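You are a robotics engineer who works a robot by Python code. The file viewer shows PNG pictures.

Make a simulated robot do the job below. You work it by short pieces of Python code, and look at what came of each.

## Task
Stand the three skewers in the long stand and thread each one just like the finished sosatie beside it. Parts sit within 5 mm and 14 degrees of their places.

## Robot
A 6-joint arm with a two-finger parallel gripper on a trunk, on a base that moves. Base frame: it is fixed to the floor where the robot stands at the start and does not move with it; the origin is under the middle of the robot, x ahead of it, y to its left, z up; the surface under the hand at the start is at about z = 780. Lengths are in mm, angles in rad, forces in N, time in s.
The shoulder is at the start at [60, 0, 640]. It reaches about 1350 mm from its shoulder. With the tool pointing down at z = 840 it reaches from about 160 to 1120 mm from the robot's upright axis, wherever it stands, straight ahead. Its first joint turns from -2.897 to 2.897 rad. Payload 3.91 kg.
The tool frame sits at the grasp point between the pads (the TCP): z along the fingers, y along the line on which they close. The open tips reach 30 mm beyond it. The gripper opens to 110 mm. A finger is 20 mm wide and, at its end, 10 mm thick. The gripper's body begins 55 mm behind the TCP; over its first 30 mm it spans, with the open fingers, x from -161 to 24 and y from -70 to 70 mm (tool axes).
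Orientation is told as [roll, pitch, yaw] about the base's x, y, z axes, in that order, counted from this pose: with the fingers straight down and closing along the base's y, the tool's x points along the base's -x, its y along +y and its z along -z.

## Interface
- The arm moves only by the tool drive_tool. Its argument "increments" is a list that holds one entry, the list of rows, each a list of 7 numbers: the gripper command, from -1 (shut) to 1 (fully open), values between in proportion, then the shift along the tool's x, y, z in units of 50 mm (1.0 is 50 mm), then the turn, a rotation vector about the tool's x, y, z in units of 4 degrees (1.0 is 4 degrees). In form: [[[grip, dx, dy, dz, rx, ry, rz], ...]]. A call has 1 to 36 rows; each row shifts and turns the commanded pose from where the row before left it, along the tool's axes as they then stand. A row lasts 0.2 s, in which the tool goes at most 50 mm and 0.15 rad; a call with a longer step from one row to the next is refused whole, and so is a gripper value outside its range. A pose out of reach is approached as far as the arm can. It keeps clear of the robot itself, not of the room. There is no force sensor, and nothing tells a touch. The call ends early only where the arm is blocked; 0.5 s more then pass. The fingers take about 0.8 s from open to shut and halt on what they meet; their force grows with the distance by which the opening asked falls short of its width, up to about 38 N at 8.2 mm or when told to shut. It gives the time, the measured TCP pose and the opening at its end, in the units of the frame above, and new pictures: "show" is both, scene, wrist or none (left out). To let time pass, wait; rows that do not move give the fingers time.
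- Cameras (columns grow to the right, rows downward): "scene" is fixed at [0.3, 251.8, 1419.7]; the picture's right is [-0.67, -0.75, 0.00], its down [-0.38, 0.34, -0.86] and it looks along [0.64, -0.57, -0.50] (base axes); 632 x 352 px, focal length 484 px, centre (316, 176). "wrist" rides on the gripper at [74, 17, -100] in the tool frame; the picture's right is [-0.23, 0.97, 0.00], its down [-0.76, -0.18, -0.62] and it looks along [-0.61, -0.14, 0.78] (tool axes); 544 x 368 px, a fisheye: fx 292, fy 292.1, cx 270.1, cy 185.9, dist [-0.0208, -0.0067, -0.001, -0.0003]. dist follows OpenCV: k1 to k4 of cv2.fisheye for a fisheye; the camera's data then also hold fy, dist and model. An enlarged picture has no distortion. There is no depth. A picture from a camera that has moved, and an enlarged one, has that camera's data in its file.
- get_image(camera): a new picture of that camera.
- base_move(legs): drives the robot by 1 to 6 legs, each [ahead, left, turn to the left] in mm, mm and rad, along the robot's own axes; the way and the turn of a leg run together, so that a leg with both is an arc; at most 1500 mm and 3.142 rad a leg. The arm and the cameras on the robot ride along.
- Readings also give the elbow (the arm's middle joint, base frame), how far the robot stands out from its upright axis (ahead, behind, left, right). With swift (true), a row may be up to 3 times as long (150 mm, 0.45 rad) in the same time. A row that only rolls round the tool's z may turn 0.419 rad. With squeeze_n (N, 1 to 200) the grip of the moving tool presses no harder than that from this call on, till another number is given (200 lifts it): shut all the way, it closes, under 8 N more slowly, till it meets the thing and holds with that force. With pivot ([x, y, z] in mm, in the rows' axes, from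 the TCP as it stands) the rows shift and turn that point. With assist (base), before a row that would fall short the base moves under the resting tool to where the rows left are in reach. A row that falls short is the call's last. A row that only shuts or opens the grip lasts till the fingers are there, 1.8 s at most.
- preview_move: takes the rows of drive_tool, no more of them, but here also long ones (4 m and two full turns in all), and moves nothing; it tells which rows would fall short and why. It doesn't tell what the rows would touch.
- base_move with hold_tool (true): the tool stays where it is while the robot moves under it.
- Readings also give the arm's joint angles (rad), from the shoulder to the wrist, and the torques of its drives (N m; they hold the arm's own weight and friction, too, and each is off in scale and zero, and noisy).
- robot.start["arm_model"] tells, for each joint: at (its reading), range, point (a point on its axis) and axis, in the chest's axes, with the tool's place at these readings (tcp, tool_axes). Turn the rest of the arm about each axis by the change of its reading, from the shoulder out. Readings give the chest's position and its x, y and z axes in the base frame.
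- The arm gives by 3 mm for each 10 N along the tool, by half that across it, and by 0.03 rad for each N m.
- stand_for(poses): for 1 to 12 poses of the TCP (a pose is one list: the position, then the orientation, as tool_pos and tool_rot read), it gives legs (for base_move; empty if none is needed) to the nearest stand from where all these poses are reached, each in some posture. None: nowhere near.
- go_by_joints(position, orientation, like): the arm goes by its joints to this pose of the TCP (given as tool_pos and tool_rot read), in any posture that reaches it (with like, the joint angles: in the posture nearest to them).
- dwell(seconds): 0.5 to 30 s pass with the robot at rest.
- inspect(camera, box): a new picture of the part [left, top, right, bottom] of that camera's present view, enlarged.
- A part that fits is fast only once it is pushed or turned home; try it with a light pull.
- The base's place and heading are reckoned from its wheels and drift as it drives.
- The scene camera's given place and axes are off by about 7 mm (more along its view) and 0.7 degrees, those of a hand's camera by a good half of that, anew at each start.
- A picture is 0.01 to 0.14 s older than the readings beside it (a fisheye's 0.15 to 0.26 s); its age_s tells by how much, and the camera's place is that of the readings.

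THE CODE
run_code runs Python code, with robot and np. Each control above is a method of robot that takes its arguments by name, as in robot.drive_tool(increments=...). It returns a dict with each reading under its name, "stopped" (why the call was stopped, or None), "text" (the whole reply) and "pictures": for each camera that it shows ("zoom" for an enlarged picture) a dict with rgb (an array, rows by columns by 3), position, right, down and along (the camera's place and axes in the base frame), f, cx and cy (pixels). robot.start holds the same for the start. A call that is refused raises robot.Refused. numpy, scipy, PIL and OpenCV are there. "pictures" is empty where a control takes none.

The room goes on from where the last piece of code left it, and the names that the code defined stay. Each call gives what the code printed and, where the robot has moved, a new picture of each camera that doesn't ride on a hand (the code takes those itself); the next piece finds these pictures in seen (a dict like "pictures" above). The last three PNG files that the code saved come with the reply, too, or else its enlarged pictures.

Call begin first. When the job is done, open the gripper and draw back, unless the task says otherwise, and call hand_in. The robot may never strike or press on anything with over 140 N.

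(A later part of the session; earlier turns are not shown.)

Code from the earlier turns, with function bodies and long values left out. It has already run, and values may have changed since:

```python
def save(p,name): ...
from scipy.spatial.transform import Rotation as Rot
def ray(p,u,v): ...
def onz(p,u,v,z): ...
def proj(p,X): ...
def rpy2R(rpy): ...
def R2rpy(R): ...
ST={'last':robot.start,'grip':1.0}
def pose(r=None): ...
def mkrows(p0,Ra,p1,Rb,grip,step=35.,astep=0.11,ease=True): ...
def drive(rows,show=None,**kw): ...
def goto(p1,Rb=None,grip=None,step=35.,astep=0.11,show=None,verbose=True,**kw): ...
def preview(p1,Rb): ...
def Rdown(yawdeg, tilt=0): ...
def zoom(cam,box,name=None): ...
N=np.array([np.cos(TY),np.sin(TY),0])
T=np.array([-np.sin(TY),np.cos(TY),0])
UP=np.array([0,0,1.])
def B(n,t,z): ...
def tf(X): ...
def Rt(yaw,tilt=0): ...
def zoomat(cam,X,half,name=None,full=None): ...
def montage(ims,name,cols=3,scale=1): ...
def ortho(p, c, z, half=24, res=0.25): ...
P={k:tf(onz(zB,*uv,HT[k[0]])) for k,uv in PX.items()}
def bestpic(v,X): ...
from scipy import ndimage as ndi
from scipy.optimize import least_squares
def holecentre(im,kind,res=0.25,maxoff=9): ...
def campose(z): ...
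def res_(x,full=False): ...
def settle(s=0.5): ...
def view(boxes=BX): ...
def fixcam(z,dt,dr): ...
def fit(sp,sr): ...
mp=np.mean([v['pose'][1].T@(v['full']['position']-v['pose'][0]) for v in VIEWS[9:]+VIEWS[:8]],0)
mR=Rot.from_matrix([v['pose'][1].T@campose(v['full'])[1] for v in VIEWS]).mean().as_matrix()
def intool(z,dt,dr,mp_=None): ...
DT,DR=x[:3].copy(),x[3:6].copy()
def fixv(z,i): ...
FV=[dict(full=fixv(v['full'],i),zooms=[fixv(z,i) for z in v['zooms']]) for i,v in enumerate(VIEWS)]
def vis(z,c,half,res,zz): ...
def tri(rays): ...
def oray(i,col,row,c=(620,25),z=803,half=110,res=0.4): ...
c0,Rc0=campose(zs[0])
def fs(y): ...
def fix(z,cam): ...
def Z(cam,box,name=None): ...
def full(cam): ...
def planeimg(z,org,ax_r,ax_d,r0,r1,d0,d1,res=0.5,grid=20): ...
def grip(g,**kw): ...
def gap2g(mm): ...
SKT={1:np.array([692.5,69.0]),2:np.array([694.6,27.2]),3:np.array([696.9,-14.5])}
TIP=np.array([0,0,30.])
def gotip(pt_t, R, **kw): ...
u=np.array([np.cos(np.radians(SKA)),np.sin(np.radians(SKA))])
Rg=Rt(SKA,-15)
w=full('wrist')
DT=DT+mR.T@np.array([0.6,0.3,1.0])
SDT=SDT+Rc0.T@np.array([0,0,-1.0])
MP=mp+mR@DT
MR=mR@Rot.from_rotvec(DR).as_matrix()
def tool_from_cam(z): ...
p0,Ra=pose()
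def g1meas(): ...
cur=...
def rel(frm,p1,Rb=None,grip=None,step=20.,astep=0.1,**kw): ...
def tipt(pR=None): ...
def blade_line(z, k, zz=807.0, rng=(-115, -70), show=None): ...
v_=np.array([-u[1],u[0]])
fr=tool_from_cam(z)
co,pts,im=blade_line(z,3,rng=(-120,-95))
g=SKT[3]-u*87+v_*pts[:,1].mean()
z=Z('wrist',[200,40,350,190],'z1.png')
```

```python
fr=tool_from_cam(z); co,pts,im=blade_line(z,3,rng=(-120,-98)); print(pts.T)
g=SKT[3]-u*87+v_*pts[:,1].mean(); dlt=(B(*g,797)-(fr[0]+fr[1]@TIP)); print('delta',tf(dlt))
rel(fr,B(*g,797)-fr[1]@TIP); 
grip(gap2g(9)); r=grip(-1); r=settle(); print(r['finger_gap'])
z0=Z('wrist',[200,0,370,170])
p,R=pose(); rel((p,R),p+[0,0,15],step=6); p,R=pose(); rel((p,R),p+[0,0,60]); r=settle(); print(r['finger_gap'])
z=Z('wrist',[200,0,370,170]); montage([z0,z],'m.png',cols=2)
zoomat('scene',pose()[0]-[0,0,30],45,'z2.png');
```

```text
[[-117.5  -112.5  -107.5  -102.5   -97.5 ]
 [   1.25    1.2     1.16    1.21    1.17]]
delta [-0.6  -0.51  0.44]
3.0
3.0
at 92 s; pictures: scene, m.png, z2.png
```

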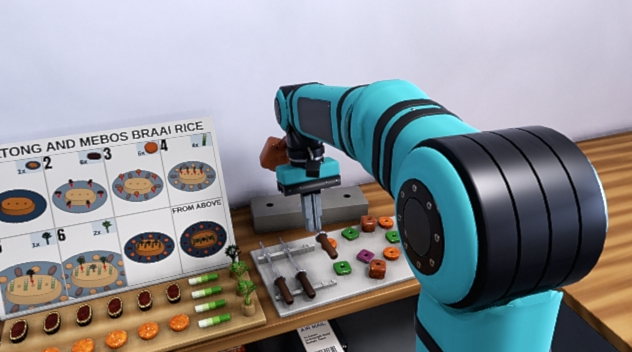

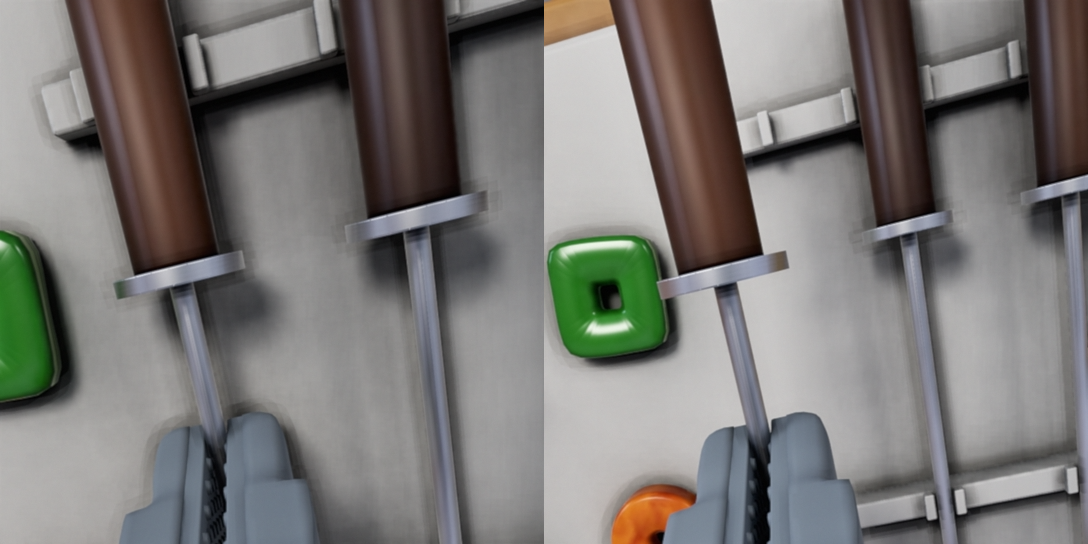

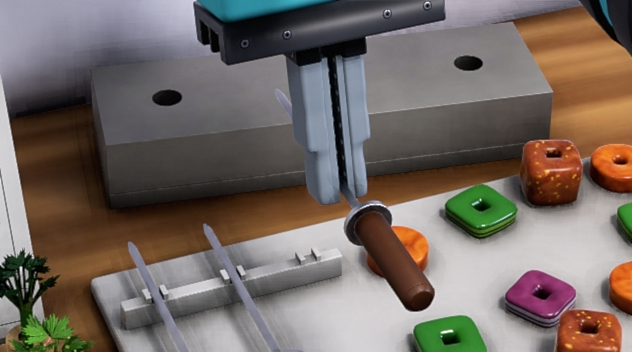

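```python
AM=robot.start['arm_model']; CH=np.array([60.5,-1,638.7])
def fk(q):
    Rr=np.eye(3); t=np.zeros(3)
    for i in range(7):
        if i==2: continue
        a=np.array(AM['axis'][i]); a=a/np.linalg.norm(a); c=np.array(AM['point'][i]); Ri=Rot.from_rotvec(a*(q[i]-AM['at'][i])).as_matrix()
        t=t+Rr@(c-Ri@c); Rr=Rr@Ri
    return CH+t+Rr@np.array(AM['tcp']),Rr@Rot.from_matrix(np.array(AM['tool_axes']).T).as_matrix()
def ik(p,R,q0):
    idx=[0,1,3,4,5,6]
    def f(y):
        q=np.zeros(7); q[idx]=y; a,b=fk(q); return np.concatenate([(a-p)/200,Rot.from_matrix(b@R.T).as_rotvec()])
    s=least_squares(f,np.array(q0)[idx],method='lm'); q=np.zeros(7); q[idx]=s.x; return q
def jpath(wps,n=8,q=None,start=None):
    q=np.array(ST['last']['joint angles']) if q is None else q; p0,Ra=start or pose(); out=[]
    for p1,Rb in wps:
        rv=Rot.from_matrix(Ra.T@Rb).as_rotvec()
        for s in np.linspace(0,1,n+1)[1:]:
            q=ik(p0+(p1-p0)*s,Ra@Rot.from_rotvec(rv*s).as_matrix(),q); out.append(q)
        p0,Ra=p1,Rb
    return np.degrees(out)
print(fk(ST['last']['joint angles'])[0],pose()[0])
U=u[0]*N+u[1]*T
SK_dir=Rg.T@(-U); SK_end=TIP+Rg.T@(UP*10-U*98); print(SK_dir,SK_end)
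Rv=Rt(22,75); print(Rv@SK_dir)
wps=[(B(620,-110,960),Rt(22,0)),(B(680,-140,990),Rv),(B(*P['H3'][:2],850)-Rv@SK_end,Rv),(B(*P['H3'][:2],792)-Rv@SK_end,Rv)]
print(jpath(wps,6).round(0))
```

```text
[ 568.34 -236.37  905.22] [ 572.3 -237.6  901.9]
[ 0.97 -0.    0.26] [97.25 -0.   45.71]
[-0. -0. -1.]
[[  26.    3.    0.  104.   -2.   85.  -10.]
 [  27.    2.    0.  104.   -2.   84.  -15.]
 [  29.    1.    0.  104.   -2.   82.  -20.]
 [  31.    0.    0.  104.   -2.   81.  -25.]
 [  32.   -0.    0.  103.   -1.   79.  -30.]
 [  34.   -1.    0.  103.    0.   78.  -35.]
 [  37.   -3.    0.  106.    8.   68.  -41.]
 [  40.   -5.    0.  108.   19.   59.  -48.]
 [  43.   -7.    0.  112.   33.   51.  -60.]
 [  46.   -7.    0.  115.   51.   46.  -75.]
 [  48.   -7.    0.  118.   72.   45.  -93.]
 [  49.   -6.    0.  121.   92.   48. -111.]
 [  49.   -4.    0.  120.   93.   48. -111.]
 [  49.   -3.    0.  119.   94.   48. -112.]
 [  49.   -2.    0.  119.   94.   47. -113.]
 [  48.   -0.    0.  118.   95.   47. -114.]
 [  48.    1.    0.  117.   95.   47. -115.]
 [  48.    3.    0.  116.   96.   47. -115.]
 [  48.    3.    0.  117.   97.   47. -117.]
 [  48.    3.    0.  117.   98.   47. -118.]
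 [  48.    4.    0.  118.   99.   48. -119.]
 [  48.    4.    0.  118.  100.   48. -121.]
 [  48.    5.    0.  119.  101.   48. -122.]
 [  48.    5.    0.  120.  102.   48. -124.]]
at 92 s; pictures: none, as the robot has not moved
```

```python
goto(*wps[0]); goto(*wps[1],astep=0.09); goto(B(*P['H3'][:2],847)-Rv@SK_end,Rv,step=20); r=settle(); print(r['finger_gap'])
zw=Z('wrist',[200,0,370,170]); w=full('wrist')
zs1=fix(zoomat('scene',B(*P['H3'][:2],845),29),'scene'); zs2=fix(zoomat('scene',B(*P['H3'][:2],925),55),'scene')
montage([zw,w],'m.png',cols=2); montage([zs1,zs2],'m2.png',cols=2)
print(tipt(),tipt(tool_from_cam(zw)))
```

```text
at [ 538.1 -324.6  958.3] err [-1.3   0.28 -1.7 ] rerr(deg) [ 0.06 -0.17 -0.31] gap 3.0 t 93.6
at [ 584.4 -374.3  992.3] err [-0.26  0.09  2.3 ] rerr(deg) [-0.12  0.11  0.05] gap 3.0 t 97.6
at [ 643.4 -422.9  953. ] err [0.41 0.64 0.24] rerr(deg) [ 0.02 -0.4   0.09] gap 3.0 t 99.6
3.0
[ 778.97 -153.44  945.6 ] [ 779.05 -152.39  944.  ]
at 100 s; pictures: scene, m.png, m2.png
```

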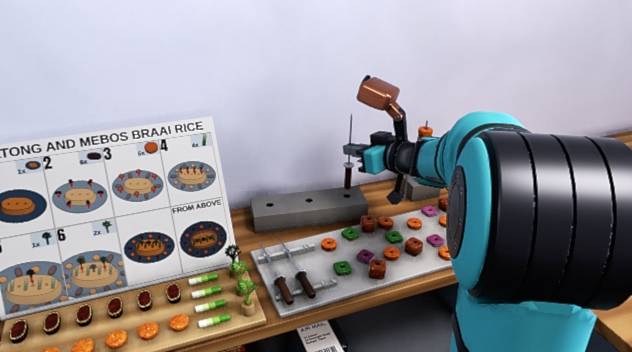

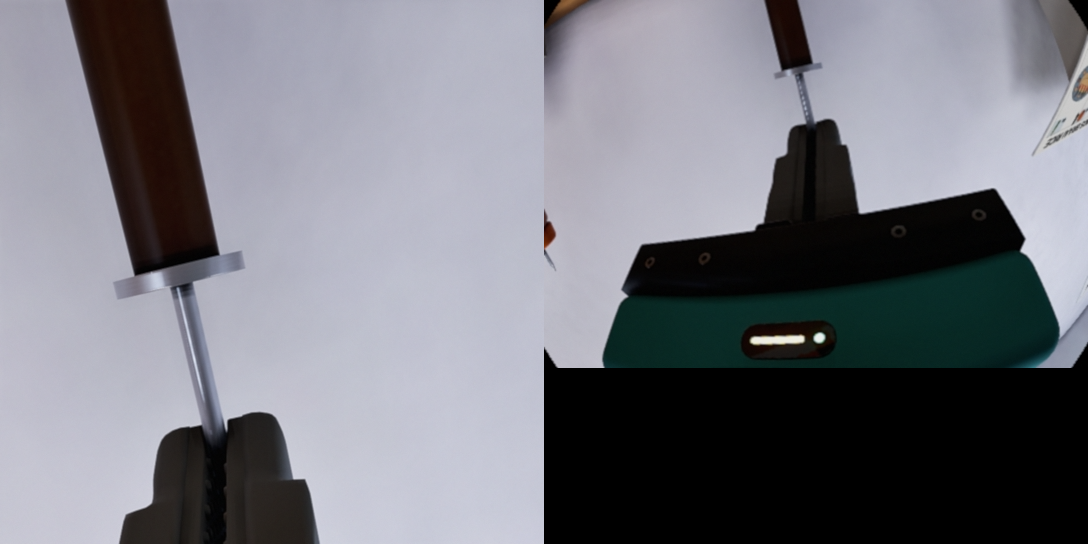

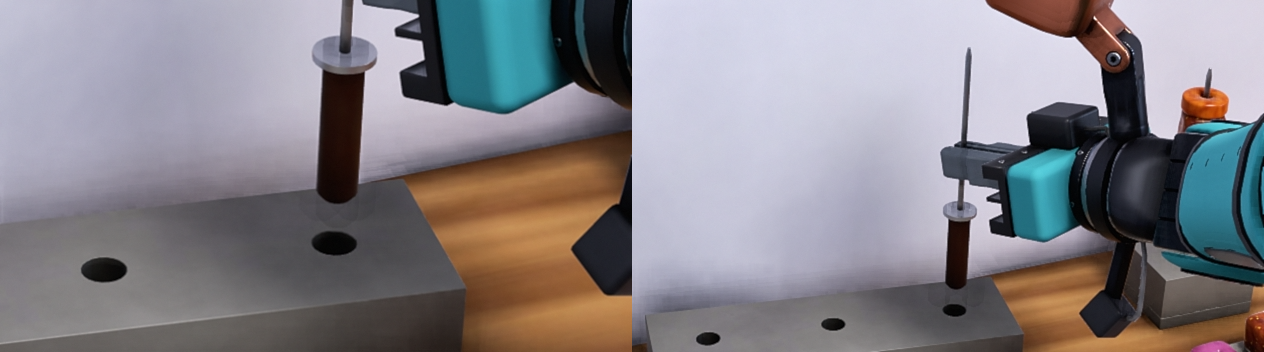

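```python
def sideimg(z,c,z0,z1,hw=25,res=0.15,grid=5):
    org=B(c[0],c[1],0); a=org-z['position']; a[2]=0; a/=np.linalg.norm(a); rr=np.cross(a,UP)
    return planeimg(z,org,rr,-UP,-hw,hw,-z1,-z0,res,grid),rr
def edges(im,row0,row1,res,hw,width):
    # centre of a dark bar of known width
    s=im[row0:row1].astype(float).sum(2).mean(0); gd=np.gradient(ndi.gaussian_filter1d(s,1.0))
    c=int(hw/res); w=int((width/2+5)/res); l=c-w+np.argmin(gd[c-w:c]); r=c+np.argmax(gd[c:c+w])
    def sub(i): a,b,cc=np.abs(gd[i-1:i+2]); return i+0.5*(a-cc)/(a-2*b+cc)
    l,r=sub(l),sub(r); return (l+r)/2*res-hw,(r-l)*res
def barprofile(z,c,zs_,width,hw=20,res=0.1,h=2):
    out=[]
    for zz in zs_:
        im,rr=sideimg(z,c,zz-h/2,zz+h/2,hw,res,0); out.append((zz,*edges(im,0,None,res,hw,width)))
    return np.array(out),rr
H=P['H3']
a,rr=barprofile(zs1,H,[825.3],17,h=1); print('hole',a,tf(rr))
a,rr=barprofile(zs1,H,[855,865,875,885,895],16); print('handle',a)
a,rr=barprofile(zs2,H,[975,990,1005,1015],5); print('blade',a)
a,rr=barprofile(zw,H,[875,885,895],16); print('wrist handle',a,tf(rr))
a,rr=barprofile(zw,H,[915,925],5); print('wrist blade',a)
montage([sideimg(zs1,H,815,925,res=0.15,grid=10)[0],sideimg(zw,H,815,925,res=0.15,grid=10)[0],sideimg(zs2,H,930,1040,res=0.15,grid=10)[0]],'m.png')
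```

```text
hole [[825.3   -0.23  17.17]] [-0.42 -0.91  0.  ]
handle [[855.    -0.13  15.56]
 [865.    -0.18  15.5 ]
 [875.    -0.1   15.63]
 [885.    -0.11  15.58]
 [895.    -0.04  15.54]]
blade [[ 975.      0.07    3.8 ]
 [ 990.      0.05    3.75]
 [1005.      0.03    3.7 ]
 [1015.      0.14    3.72]]
wrist handle [[875.    -1.88  15.61]
 [885.    -1.85  15.63]
 [895.    -1.83  15.63]] [ 0.25 -0.97  0.  ]
wrist blade [[915.    -0.21   1.12]
 [925.    -0.18   1.14]]
at 100 s; pictures: m.png
```

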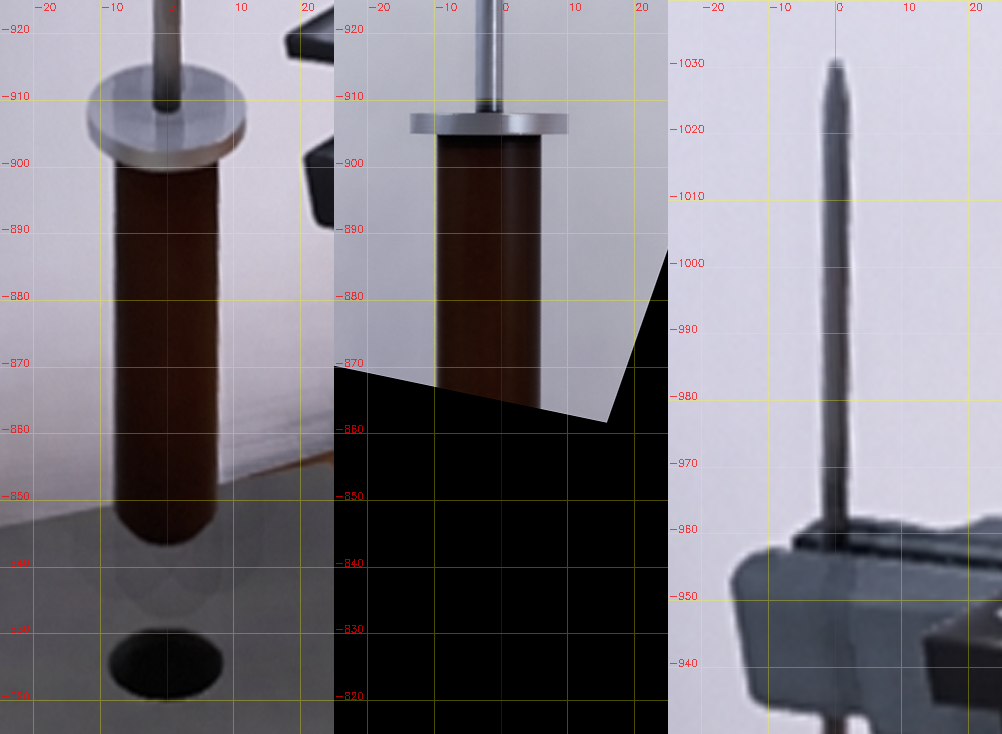

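```python
def shift(dv,step=10.,**kw):
    p,R=pose(); return rel((p,R),p+B(*dv),step=step,**kw)
def est():
    z=full('wrist'); pc,Rc=tool_from_cam(z); p,R=pose()
    return (p+pc)/2,Rot.from_matrix([R,Rc]).mean().as_matrix()
def skcheck(H,zend):
    e=est(); print('kin end - hole',tf(e[0]+e[1]@SK_end)-[H[0],H[1],0])
    zs1=fix(zoomat('scene',B(*H[:2],845),29),'scene'); zw=Z('wrist',[200,0,370,170])
    a,rr=barprofile(zs1,H,zend+np.array([10,20,30,40]),16); print('scene handle',a[:,1],tf(rr))
    a,rr=barprofile(zw,H,zend+np.array([30,40,50]),16); print('wrist handle',a[:,1],tf(rr))
    montage([sideimg(zs1,H,810,900,res=0.12,grid=5)[0],sideimg(zw,H,810,900,res=0.12,grid=5)[0]],'m.png',cols=2)
shift((0.8,-0.5,-17)); settle(); skcheck(H,830)
```

```text
kin end - hole [  1.16   0.37 828.75]
scene handle [-0.01  0.07  0.08  0.17] [-0.42 -0.91  0.  ]
wrist handle [-0.4  -0.39 -0.38] [ 0.26 -0.97  0.  ]
at 102 s; pictures: scene, m.png
```

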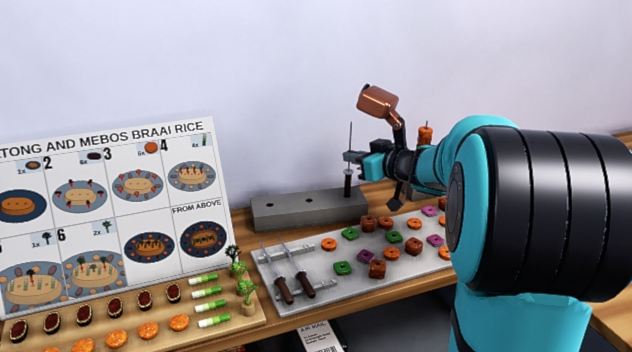

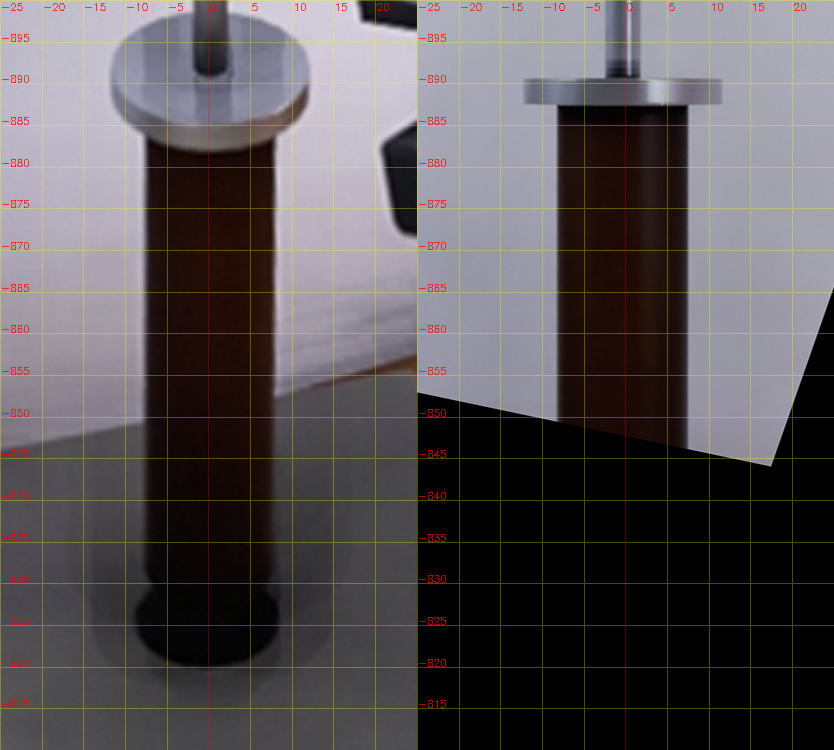

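```python
def guardpx(z):
    g=z['rgb'].astype(float); m=(g.sum(2)<150); m[300:]=0; m[:,300:]=0; ys,xs=np.nonzero(m[:300]); return xs.mean().round(1),ys.mean().round(1),ys.max()
zs_=[Z('wrist',[200,0,370,170])]; print(guardpx(zs_[0]),ST['last']['joint torques'])
shift((0,0,-10),step=3); r=settle(); zs_.append(Z('wrist',[200,0,370,170])); e=est(); print(tf(e[0]+e[1]@SK_end),guardpx(zs_[-1]),r['joint torques'])
ok=abs(guardpx(zs_[-1])[2]-guardpx(zs_[0])[2])<3
if ok:
    shift((0,0,-18),step=4); r=settle(); zs_.append(Z('wrist',[200,0,370,170])); e=est(); print(tf(e[0]+e[1]@SK_end),guardpx(zs_[-1]),r['joint torques'])
montage(zs_,'m.png',scale=0.7); zoomat('scene',B(*H[:2],850),45,'z2.png');
```

```text
(np.float64(145.2), np.float64(130.2), np.int64(291)) [0.54, -25.74, 0.16, -21.85, 1.01, 0.58, 0.16]
[ 770.82 -156.21  818.9 ] (np.float64(145.8), np.float64(129.9), np.int64(291)) [0.08, -24.84, 0.28, -21.98, 0.98, 0.6, 0.13]
[ 769.89 -157.26  800.39] (np.float64(148.2), np.float64(139.0), np.int64(292)) [0.46, -26.26, 0.1, -21.58, 0.91, 0.55, 0.19]
at 107 s; pictures: scene, m.png, z2.png
```

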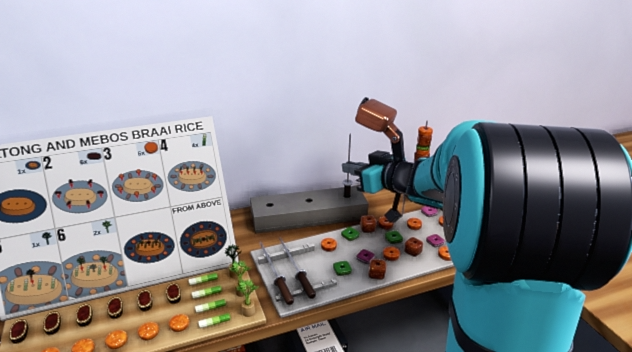

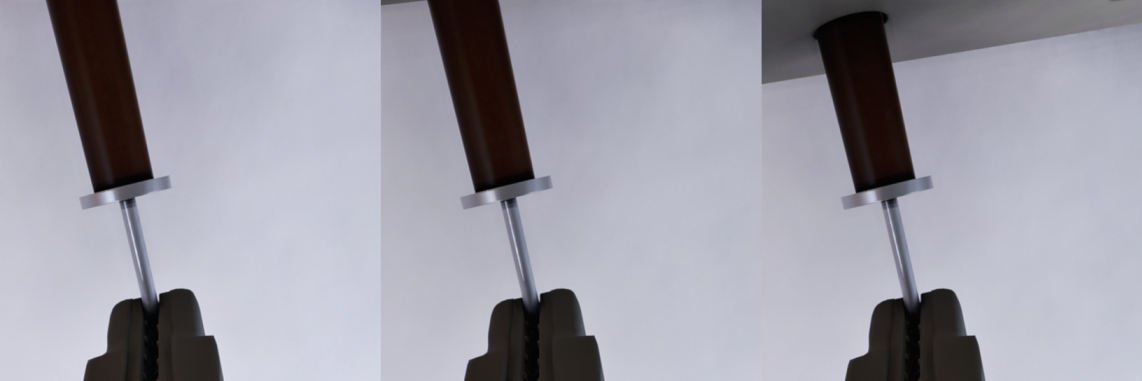

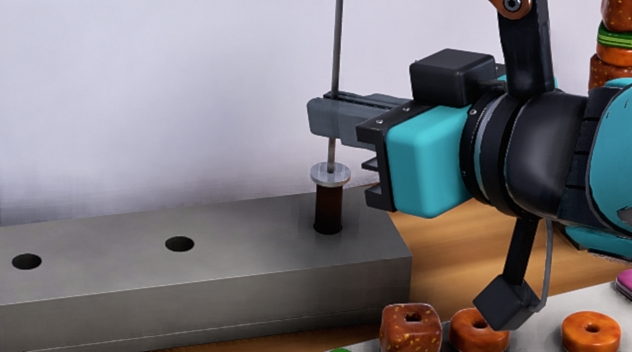

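```python
for dz in (-7,-2,-2,-2):
    shift((0,0,dz),step=3); r=settle(); z=Z('wrist',[200,0,370,170]); e=est(); print(tf(e[0]+e[1]@SK_end),guardpx(z),r['joint torques'])
    if r['joint torques'][5]<0.1: break
save(z,'z1.png')
```

```text
[ 770.   -157.08  792.58] (np.float64(151.5), np.float64(165.2), np.int64(291)) [0.42, -26.52, -0.11, -21.85, 1.12, 0.7, 0.1]
[ 771.01 -156.82  792.08] (np.float64(144.8), np.float64(153.5), np.int64(295)) [0.34, -24.18, 0.09, -19.83, 0.61, 0.28, 0.08]
[ 770.94 -157.    791.87] (np.float64(143.6), np.float64(150.2), np.int64(295)) [0.44, -20.16, 0.33, -15.86, -0.07, -0.48, 0.03]
at 111 s; pictures: scene, z1.png
```

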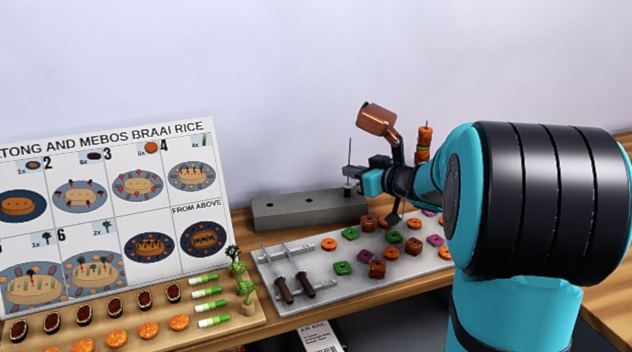

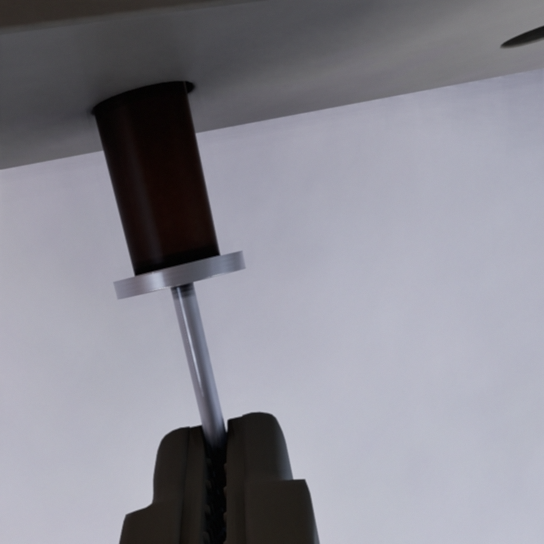

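```python
shift((0,0,2.5),step=3); grip(gap2g(12)); grip(gap2g(26)); settle()
hd=np.array([np.cos(np.radians(22)),np.sin(np.radians(22)),0])
shift(-hd*35+[0,0,15],step=12); shift(-hd*30+[0,0,70],step=25); settle()
zs2=fix(zoomat('scene',B(*H[:2],900),55),'scene')
a,rr=barprofile(zs2,H,[835,845],16); print(a); a,rr=barprofile(zs2,H,[880,900,930,960],4); print(a)
montage([sideimg(zs2,H,810,990,res=0.3,grid=10)[0],zs2],'m.png',cols=2)
```

```text
[[835.    -0.21  15.25]
 [845.    -0.33  15.44]]
[[880.    -0.34   4.09]
 [900.    -0.27   3.95]
 [930.    -0.31   3.81]
 [960.    -0.36   3.8 ]]
at 117 s; pictures: scene, m.png
```

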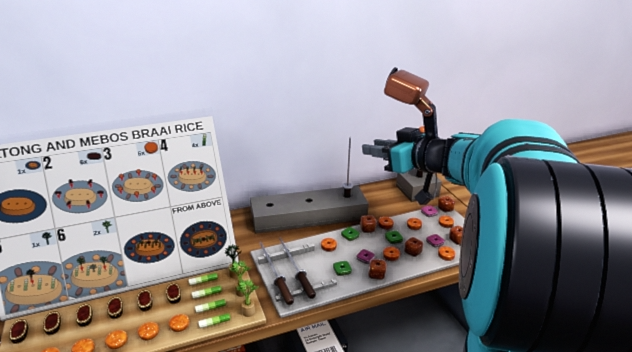

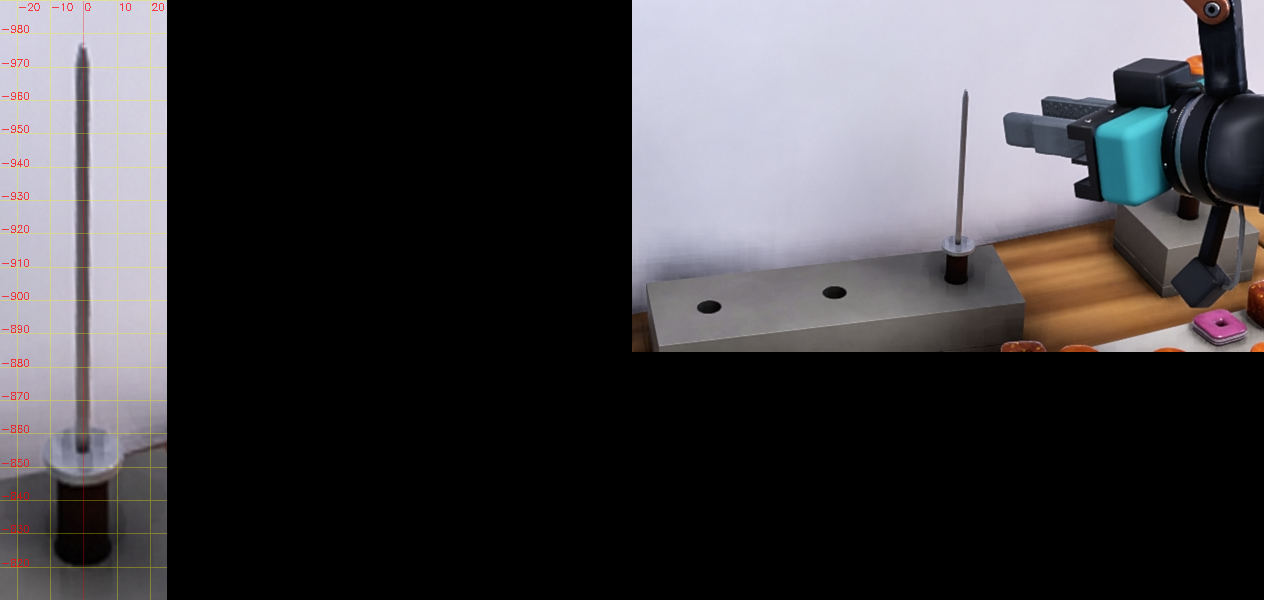

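```python
def sk_pick(k):
    g=SKT[k]-u*87
    gotip([*g,960],Rg,grip=gap2g(24)); gotip([*g,850],Rg,step=25); settle()
    z=Z('wrist',[170,0,390,220]); fr=tool_from_cam(z); co,pts,im=blade_line(z,k); print(pts[:,1])
    g=SKT[k]-u*87+v_*pts[:,1].mean()
    rel(fr,B(*g,797.3)-Rg@TIP,Rg,step=10); settle()
    z=Z('wrist',[200,40,350,190]); fr=tool_from_cam(z); co,pts,im=blade_line(z,k,rng=(-120,-98)); print(pts[:,1])
    g=SKT[k]-u*87+v_*pts[:,1].mean(); dlt=tf(B(*g,797)-(fr[0]+fr[1]@TIP)); print('delta',dlt,tipt())
    return z,dlt
goto(B(620,-130,1000),Rt(22,40),astep=0.09); goto(B(600,-60,1000),Rt(10,0),astep=0.09)
z,dlt=sk_pick(2); w=full('wrist'); montage([z,w],'m.png',cols=2)
zc=Z('scene',[150,100,380,290],'z2.png')
```

```text
at [ 530.  -343.4 1000.3] err [-2.23  0.15  0.3 ] rerr(deg) [-0.04 -0.39 -0.12] gap 25.8 t 119.2
at [ 538.6 -270.5  999.7] err [-0.05  0.54 -0.3 ] rerr(deg) [0.19 0.08 0.23] gap 25.8 t 122.0
at [ 585.1 -199.4  989.7] err [ 1.98 -1.17  0.72] rerr(deg) [-0.08  0.1  -0.2 ] gap 23.5 t 123.7
at [ 581.8 -197.4  877.8] err [-1.32  0.83 -1.18] rerr(deg) [-0.05  0.21 -0.2 ] gap 23.5 t 125.9
[0.47 0.46 0.51 0.51 0.53 0.55 0.58 0.61 0.71]
[-0.25 -0.2  -0.17 -0.13 -0.07]
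delta [-1.06  0.12 -2.38] [609.18  23.55 798.  ]
at 129 s; pictures: scene, m.png, z2.png
```

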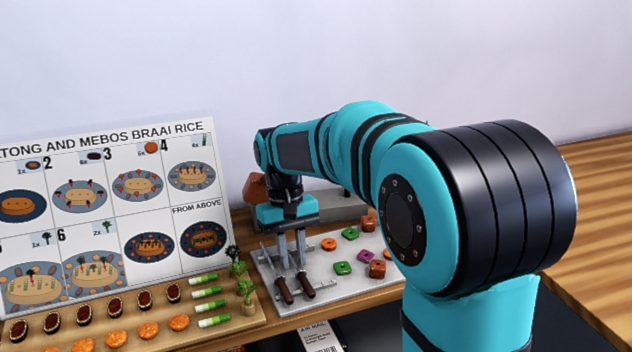

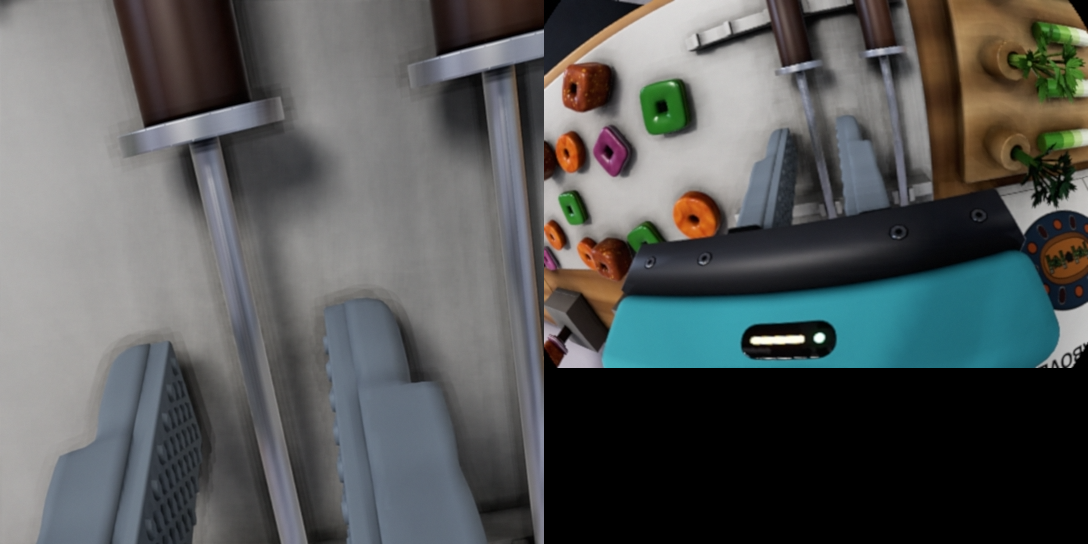

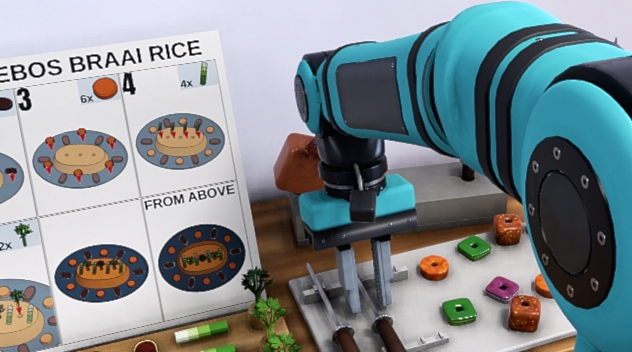

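```python
def sk_grab(dv):
    global SK_end
    shift(dv); settle(); e=est(); tp=tipt(e); print('tip',tp)
    grip(gap2g(9)); grip(-1); r=settle(); print(r['finger_gap'])
    z0=Z('wrist',[200,0,370,170])
    shift((0,0,15),step=6); shift((0,0,60),step=20); r=settle(); print(r['finger_gap'])
    z=Z('wrist',[200,0,370,170]); montage([zs_[0],z0,z],'m2.png',cols=3)
    SK_end=TIP+Rg.T@(UP*(807-tp[2])-U*98)
sk_grab((-0.7,0.1,-1.7))
goto(B(600,10,980),Rg); goto(B(600,-30,1000),Rt(22,0)); goto(B(670,-80,1000),Rv,astep=0.09)
H=P['H2']; goto(B(*H[:2],847)-Rv@SK_end,Rv,step=20); settle(); skcheck(H,847)
```

```text
tip [609.25  24.35 797.29]
2.8
2.8
at [ 563.7 -207.5  979.3] err [-0.03 -1.82 -0.7 ] rerr(deg) [ 0.32 -0.28 -0.05] gap 2.8 t 137.2
at [ 548.5 -242.4 1000.9] err [-0.9   0.63  0.9 ] rerr(deg) [-0.23 -0.   -0.31] gap 2.8 t 139.2
at [ 597.  -313.6  999.9] err [ 0.17  1.19 -0.1 ] rerr(deg) [-0.05  0.34 -0.02] gap 2.8 t 143.4
at [ 688.  -345.   953.3] err [ 2.57 -0.73  0.54] rerr(deg) [-0.06 -0.    0.33] gap 2.8 t 145.6
kin end - hole [  2.68   0.52 848.31]
scene handle [-0.6  -0.64 -0.68 -0.73] [-0.34 -0.94  0.  ]
wrist handle [-0.32 -0.31 -0.3 ] [ 0.26 -0.96  0.  ]
at 146 s; pictures: scene, m2.png, m.png
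```

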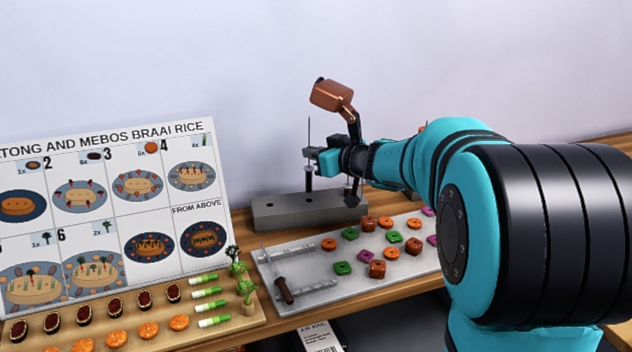

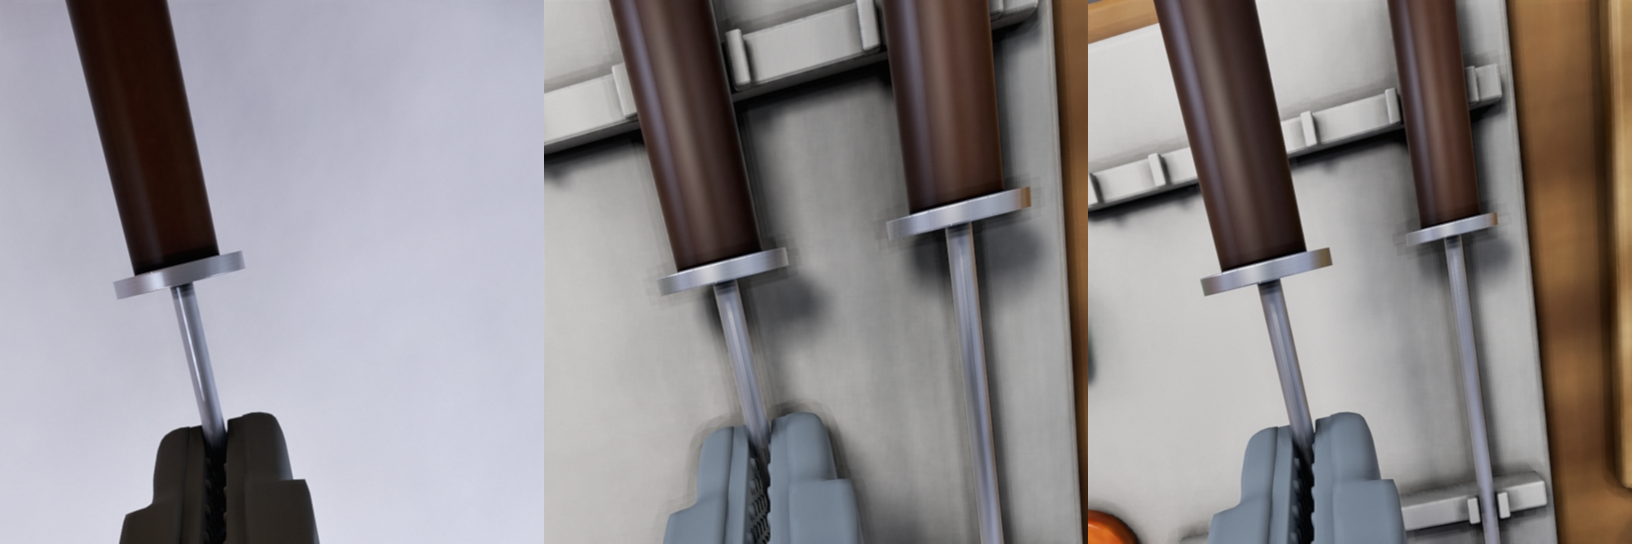

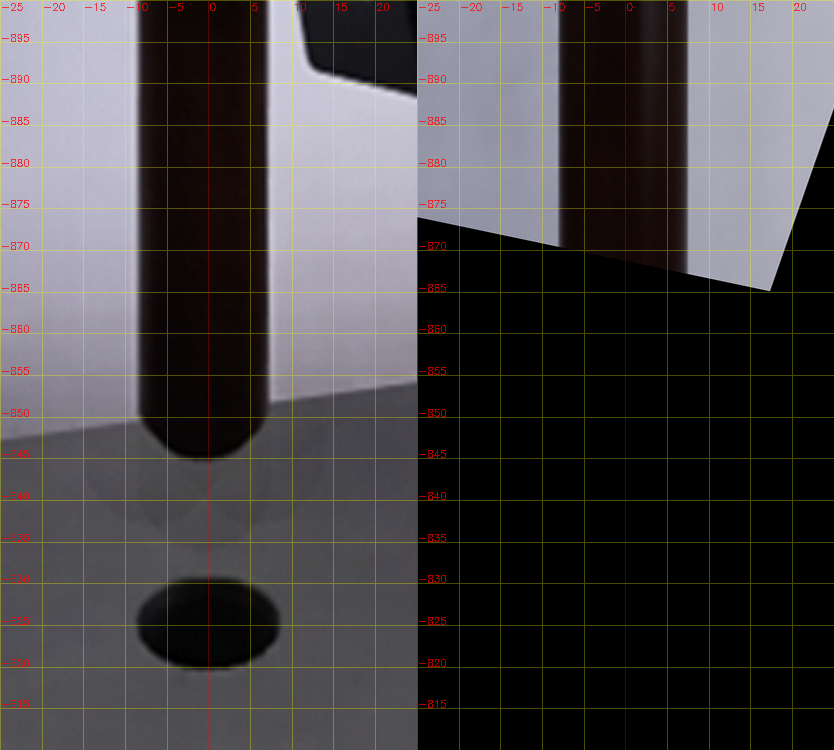

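```python
shift((-1.4,-0.1,-19)); settle(); skcheck(H,829)
```

```text
kin end - hole [ -0.05  -0.08 827.75]
scene handle [0.44 0.53 0.51 0.45] [-0.34 -0.94  0.  ]
wrist handle [-0.56 -0.54 -0.52] [ 0.26 -0.97  0.  ]
at 148 s; pictures: scene, m.png
```

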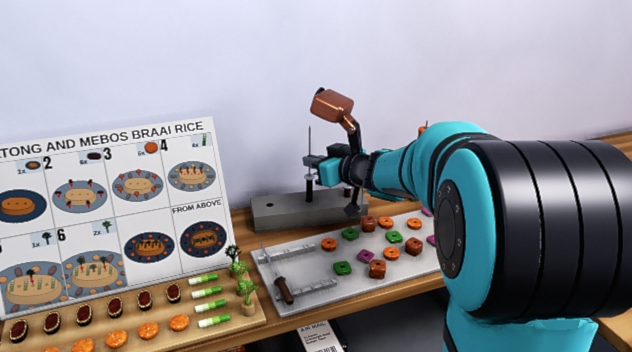

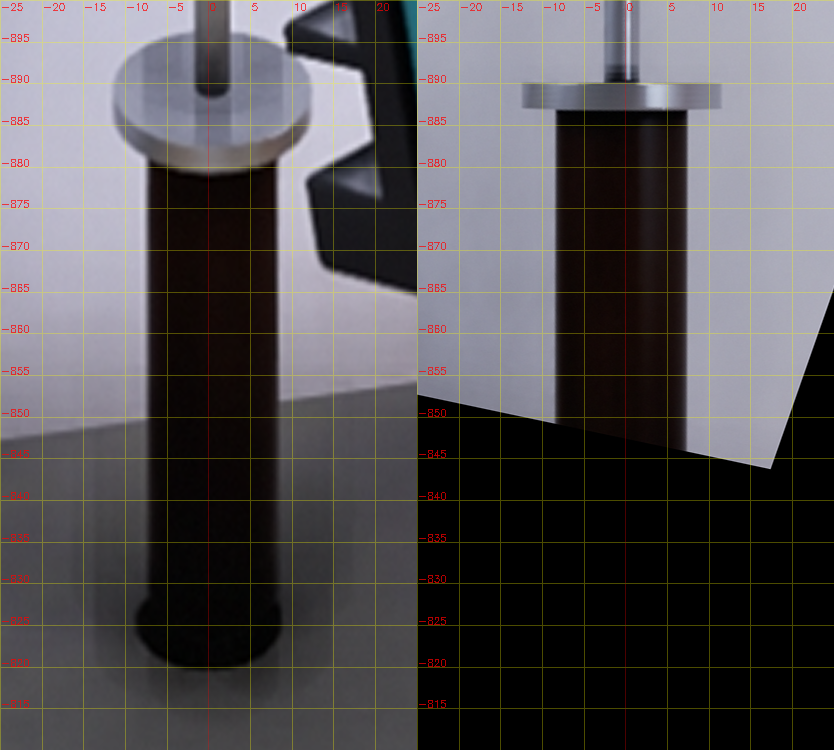

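```python
def sk_insert(steps=(-4,-5,-10,-12)):
    t0=np.array(settle()['joint torques'])
    for dz in steps:
        shift((0,0,dz),step=4); r=settle(); e=est(); dT=np.array(r['joint torques'])-t0; print(tf(e[0]+e[1]@SK_end),dT)
        if dT[3]>2.5 or abs(dT[0])>3: print('LOAD'); return False
    for i in range(6):
        shift((0,0,-2),step=3); r=settle(); e=est(); dT=np.array(r['joint torques'])-t0; print(tf(e[0]+e[1]@SK_end),dT)
        if dT[3]>3: return tf(e[0]+e[1]@SK_end)[2]<794.5
    return False
shift((1.1,0.1,0)); ok=sk_insert(); print(ok); Z('wrist',[200,0,370,170],'z1.png');
```

```text
[782.21 -68.01 825.31] [-0.04  1.09 -0.45  0.54 -0.16 -0.14  0.01]
[781.86 -67.67 819.14] [ 0.17  0.44  0.07 -0.04 -0.02 -0.12 -0.09]
[781.14 -67.68 809.62] [ 0.08  0.25 -0.4   0.29 -0.12 -0.17 -0.07]
[782.04 -68.35 797.11] [ 0.27  0.25 -0.28  0.5  -0.05 -0.18 -0.05]
[781.19 -68.11 796.03] [ 0.24  0.03 -0.01  0.66 -0.02 -0.08 -0.05]
[781.07 -67.75 793.65] [ 0.58 -0.31 -0.32  0.55 -0.07 -0.11 -0.06]
[781.02 -67.68 791.97] [ 0.44  2.28 -0.32  2.31 -0.39 -0.44 -0.04]
[781.04 -67.61 791.88] [-0.6   5.34 -0.54  5.   -0.9  -0.86  0.02]
True
at 160 s; pictures: scene, z1.png
```

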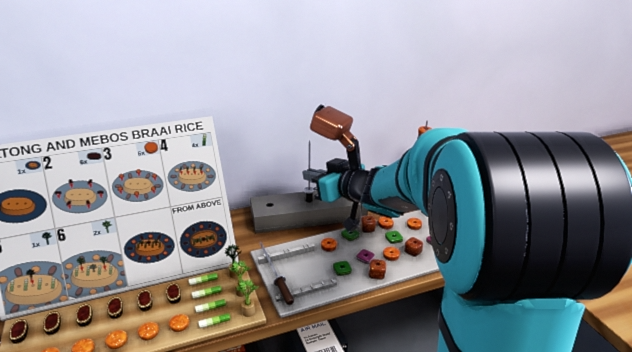

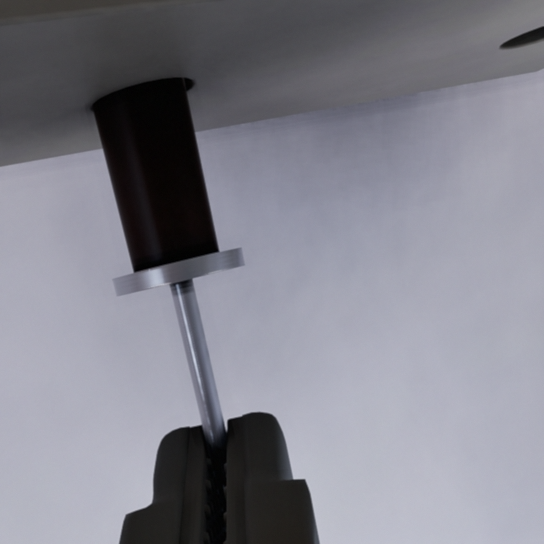

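```python
def sk_release():
    shift((0,0,2.5),step=3); grip(gap2g(12)); grip(gap2g(26)); settle()
    shift(-hd*35+[0,0,15],step=12); shift(-hd*30+[0,0,70],step=25); settle()
sk_release()
goto(B(610,-80,1020),Rt(22,40),astep=0.09); goto(B(560,40,1020),Rt(10,10),astep=0.09); settle()
w=full('wrist'); zc=Z('scene',[150,100,380,290]); zw=Z('wrist',[350,20,544,260]); montage([w,zc,zw],'m.png',cols=3)
```

```text
at [ 538.4 -292.5 1020.3] err [-2.41  0.79  0.3 ] rerr(deg) [-0.17 -0.4  -0.29] gap 25.9 t 168.6
at [ 534.  -163.  1019.9] err [-3.14  0.34 -0.1 ] rerr(deg) [0.06 0.02 0.07] gap 25.9 t 171.1
at 172 s; pictures: scene, m.png
```

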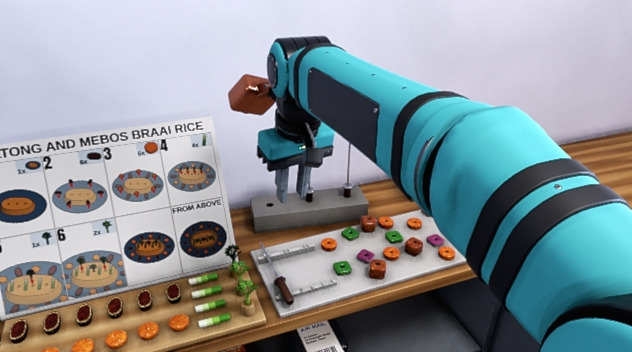

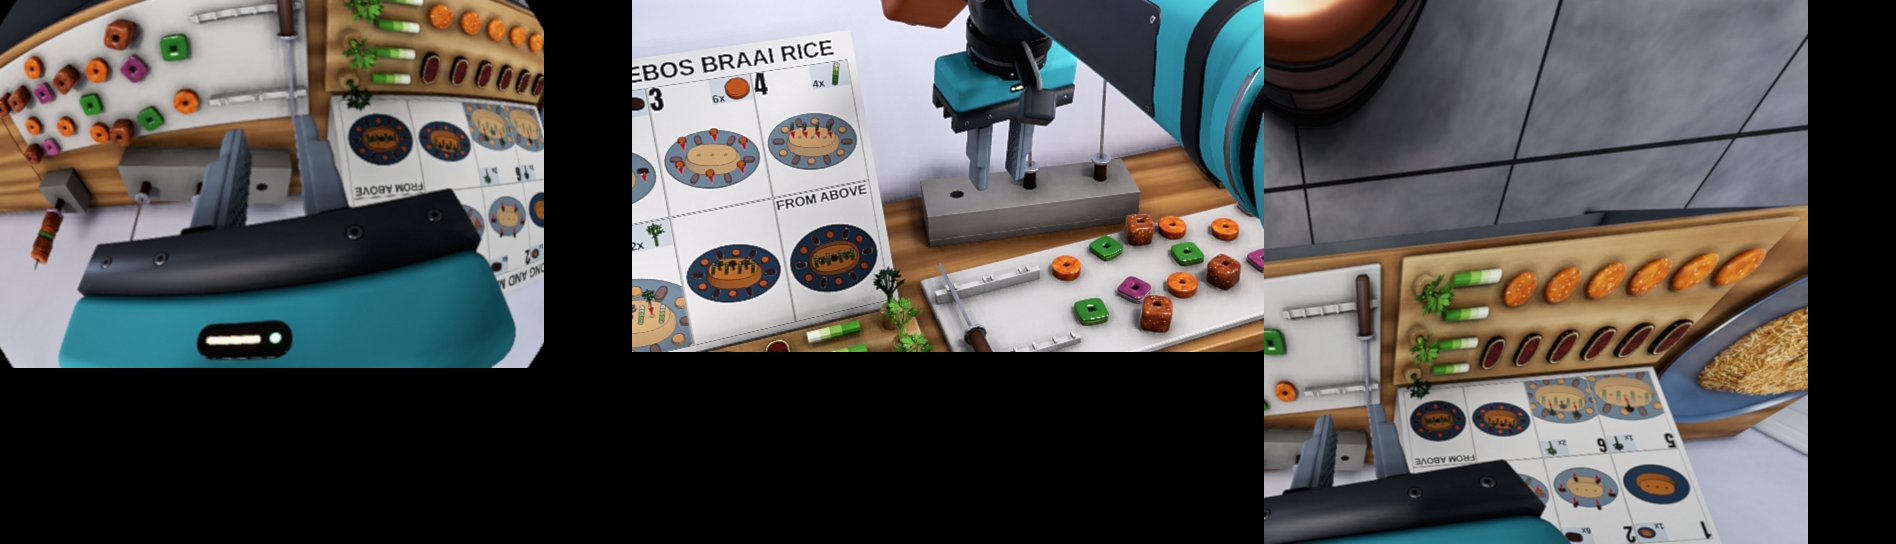

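```python
Xa,e=tri([ray(zc,218,31),ray(FV[0]['full'],499,240)]); print('top corner',tf(Xa),e)
Xb,e=tri([ray(w,331,97),ray(FV[0]['full'],428,3),ray(zc,265,297)]); print('bottom corner',tf(Xb),e)
Xc,e=tri([ray(w,357,97),ray(zc,256,279)]); print('sprig',tf(Xc),e)
# copper box seen from the side: turn it toward the scene camera
goto(B(540,-20,1030),Rt(150,0),astep=0.14); settle(); p,R=pose()
z=fix(zoomat('scene',p-R[:,2]*80-R[:,0]*60,90),'scene')
montage([planeimg(z,p-R[:,0]*135,R[:,1],R[:,2],-100,100,-180,20,0.4,grid=10),z],'m.png',cols=2)
```

```text
top corner [ 818.29  124.4  1042.96] [0.68, 0.68]
bottom corner [663.92 121.13 791.55] [3.33, 1.29, 3.92]
sprig [625.75 135.54 851.32] [1.97, 1.97]
at [ 499.6 -211.6 1031.4] err [2.63 0.59 1.4 ] rerr(deg) [0.46 0.16 0.37] gap 25.9 t 176.1
at 177 s; pictures: scene, m.png
```

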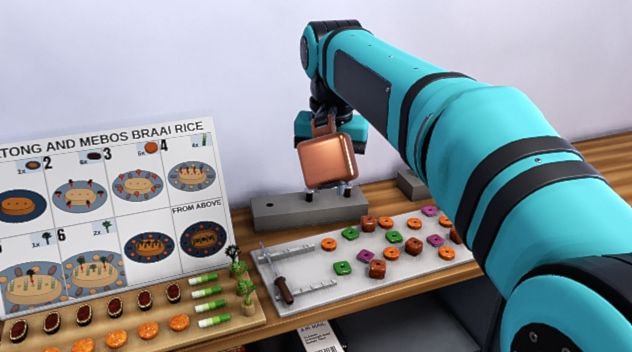

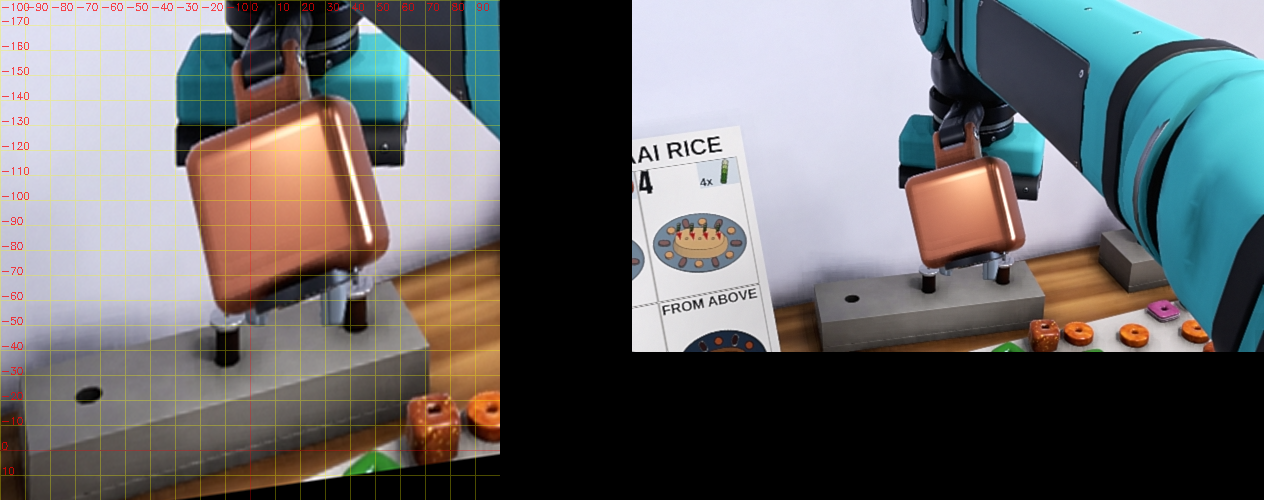

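```python
Rroll=Rot.from_rotvec(U*np.radians(15)).as_matrix(); Rg1=Rroll@Rg; up1=Rroll@UP
goto(B(540,20,1030),Rt(60,0),astep=0.14); goto(B(570,30,1020),Rg1,astep=0.12,grip=gap2g(17))
A=B(*(SKT[1]-u*87),807)
goto(A+up1*100-Rg1@TIP,Rg1,step=20); goto(A+up1*25-Rg1@TIP,Rg1,step=15); settle()
z=Z('wrist',[200,0,370,170]); fr=tool_from_cam(z); co,pts,im=blade_line(z,1,rng=(-120,-98)); print(pts[:,1])
zc=Z('scene',[190,150,330,290]); montage([z,zc],'m.png',cols=2)
```

```text
at [ 511.5 -175.5 1029.6] err [ 0.2  -0.65 -0.4 ] rerr(deg) [-0.4   0.49 -0.04] gap 25.9 t 180.1
at [ 541.5 -176.8 1019.6] err [-1.39 -0.54 -0.4 ] rerr(deg) [-0.23 -0.51  0.18] gap 16.9 t 182.9
at [ 585.5 -188.7  931.5] err [ 0.01  1.39 -0.08] rerr(deg) [ 0.17 -0.08  0.28] gap 16.9 t 184.9
at [ 592.  -171.5  858.4] err [ 0.32  0.2  -0.74] rerr(deg) [ 0.13 -0.02 -0.22] gap 16.9 t 186.8
[-0.22  0.04  0.17  0.11  0.09]
at 187 s; pictures: scene, m.png
```

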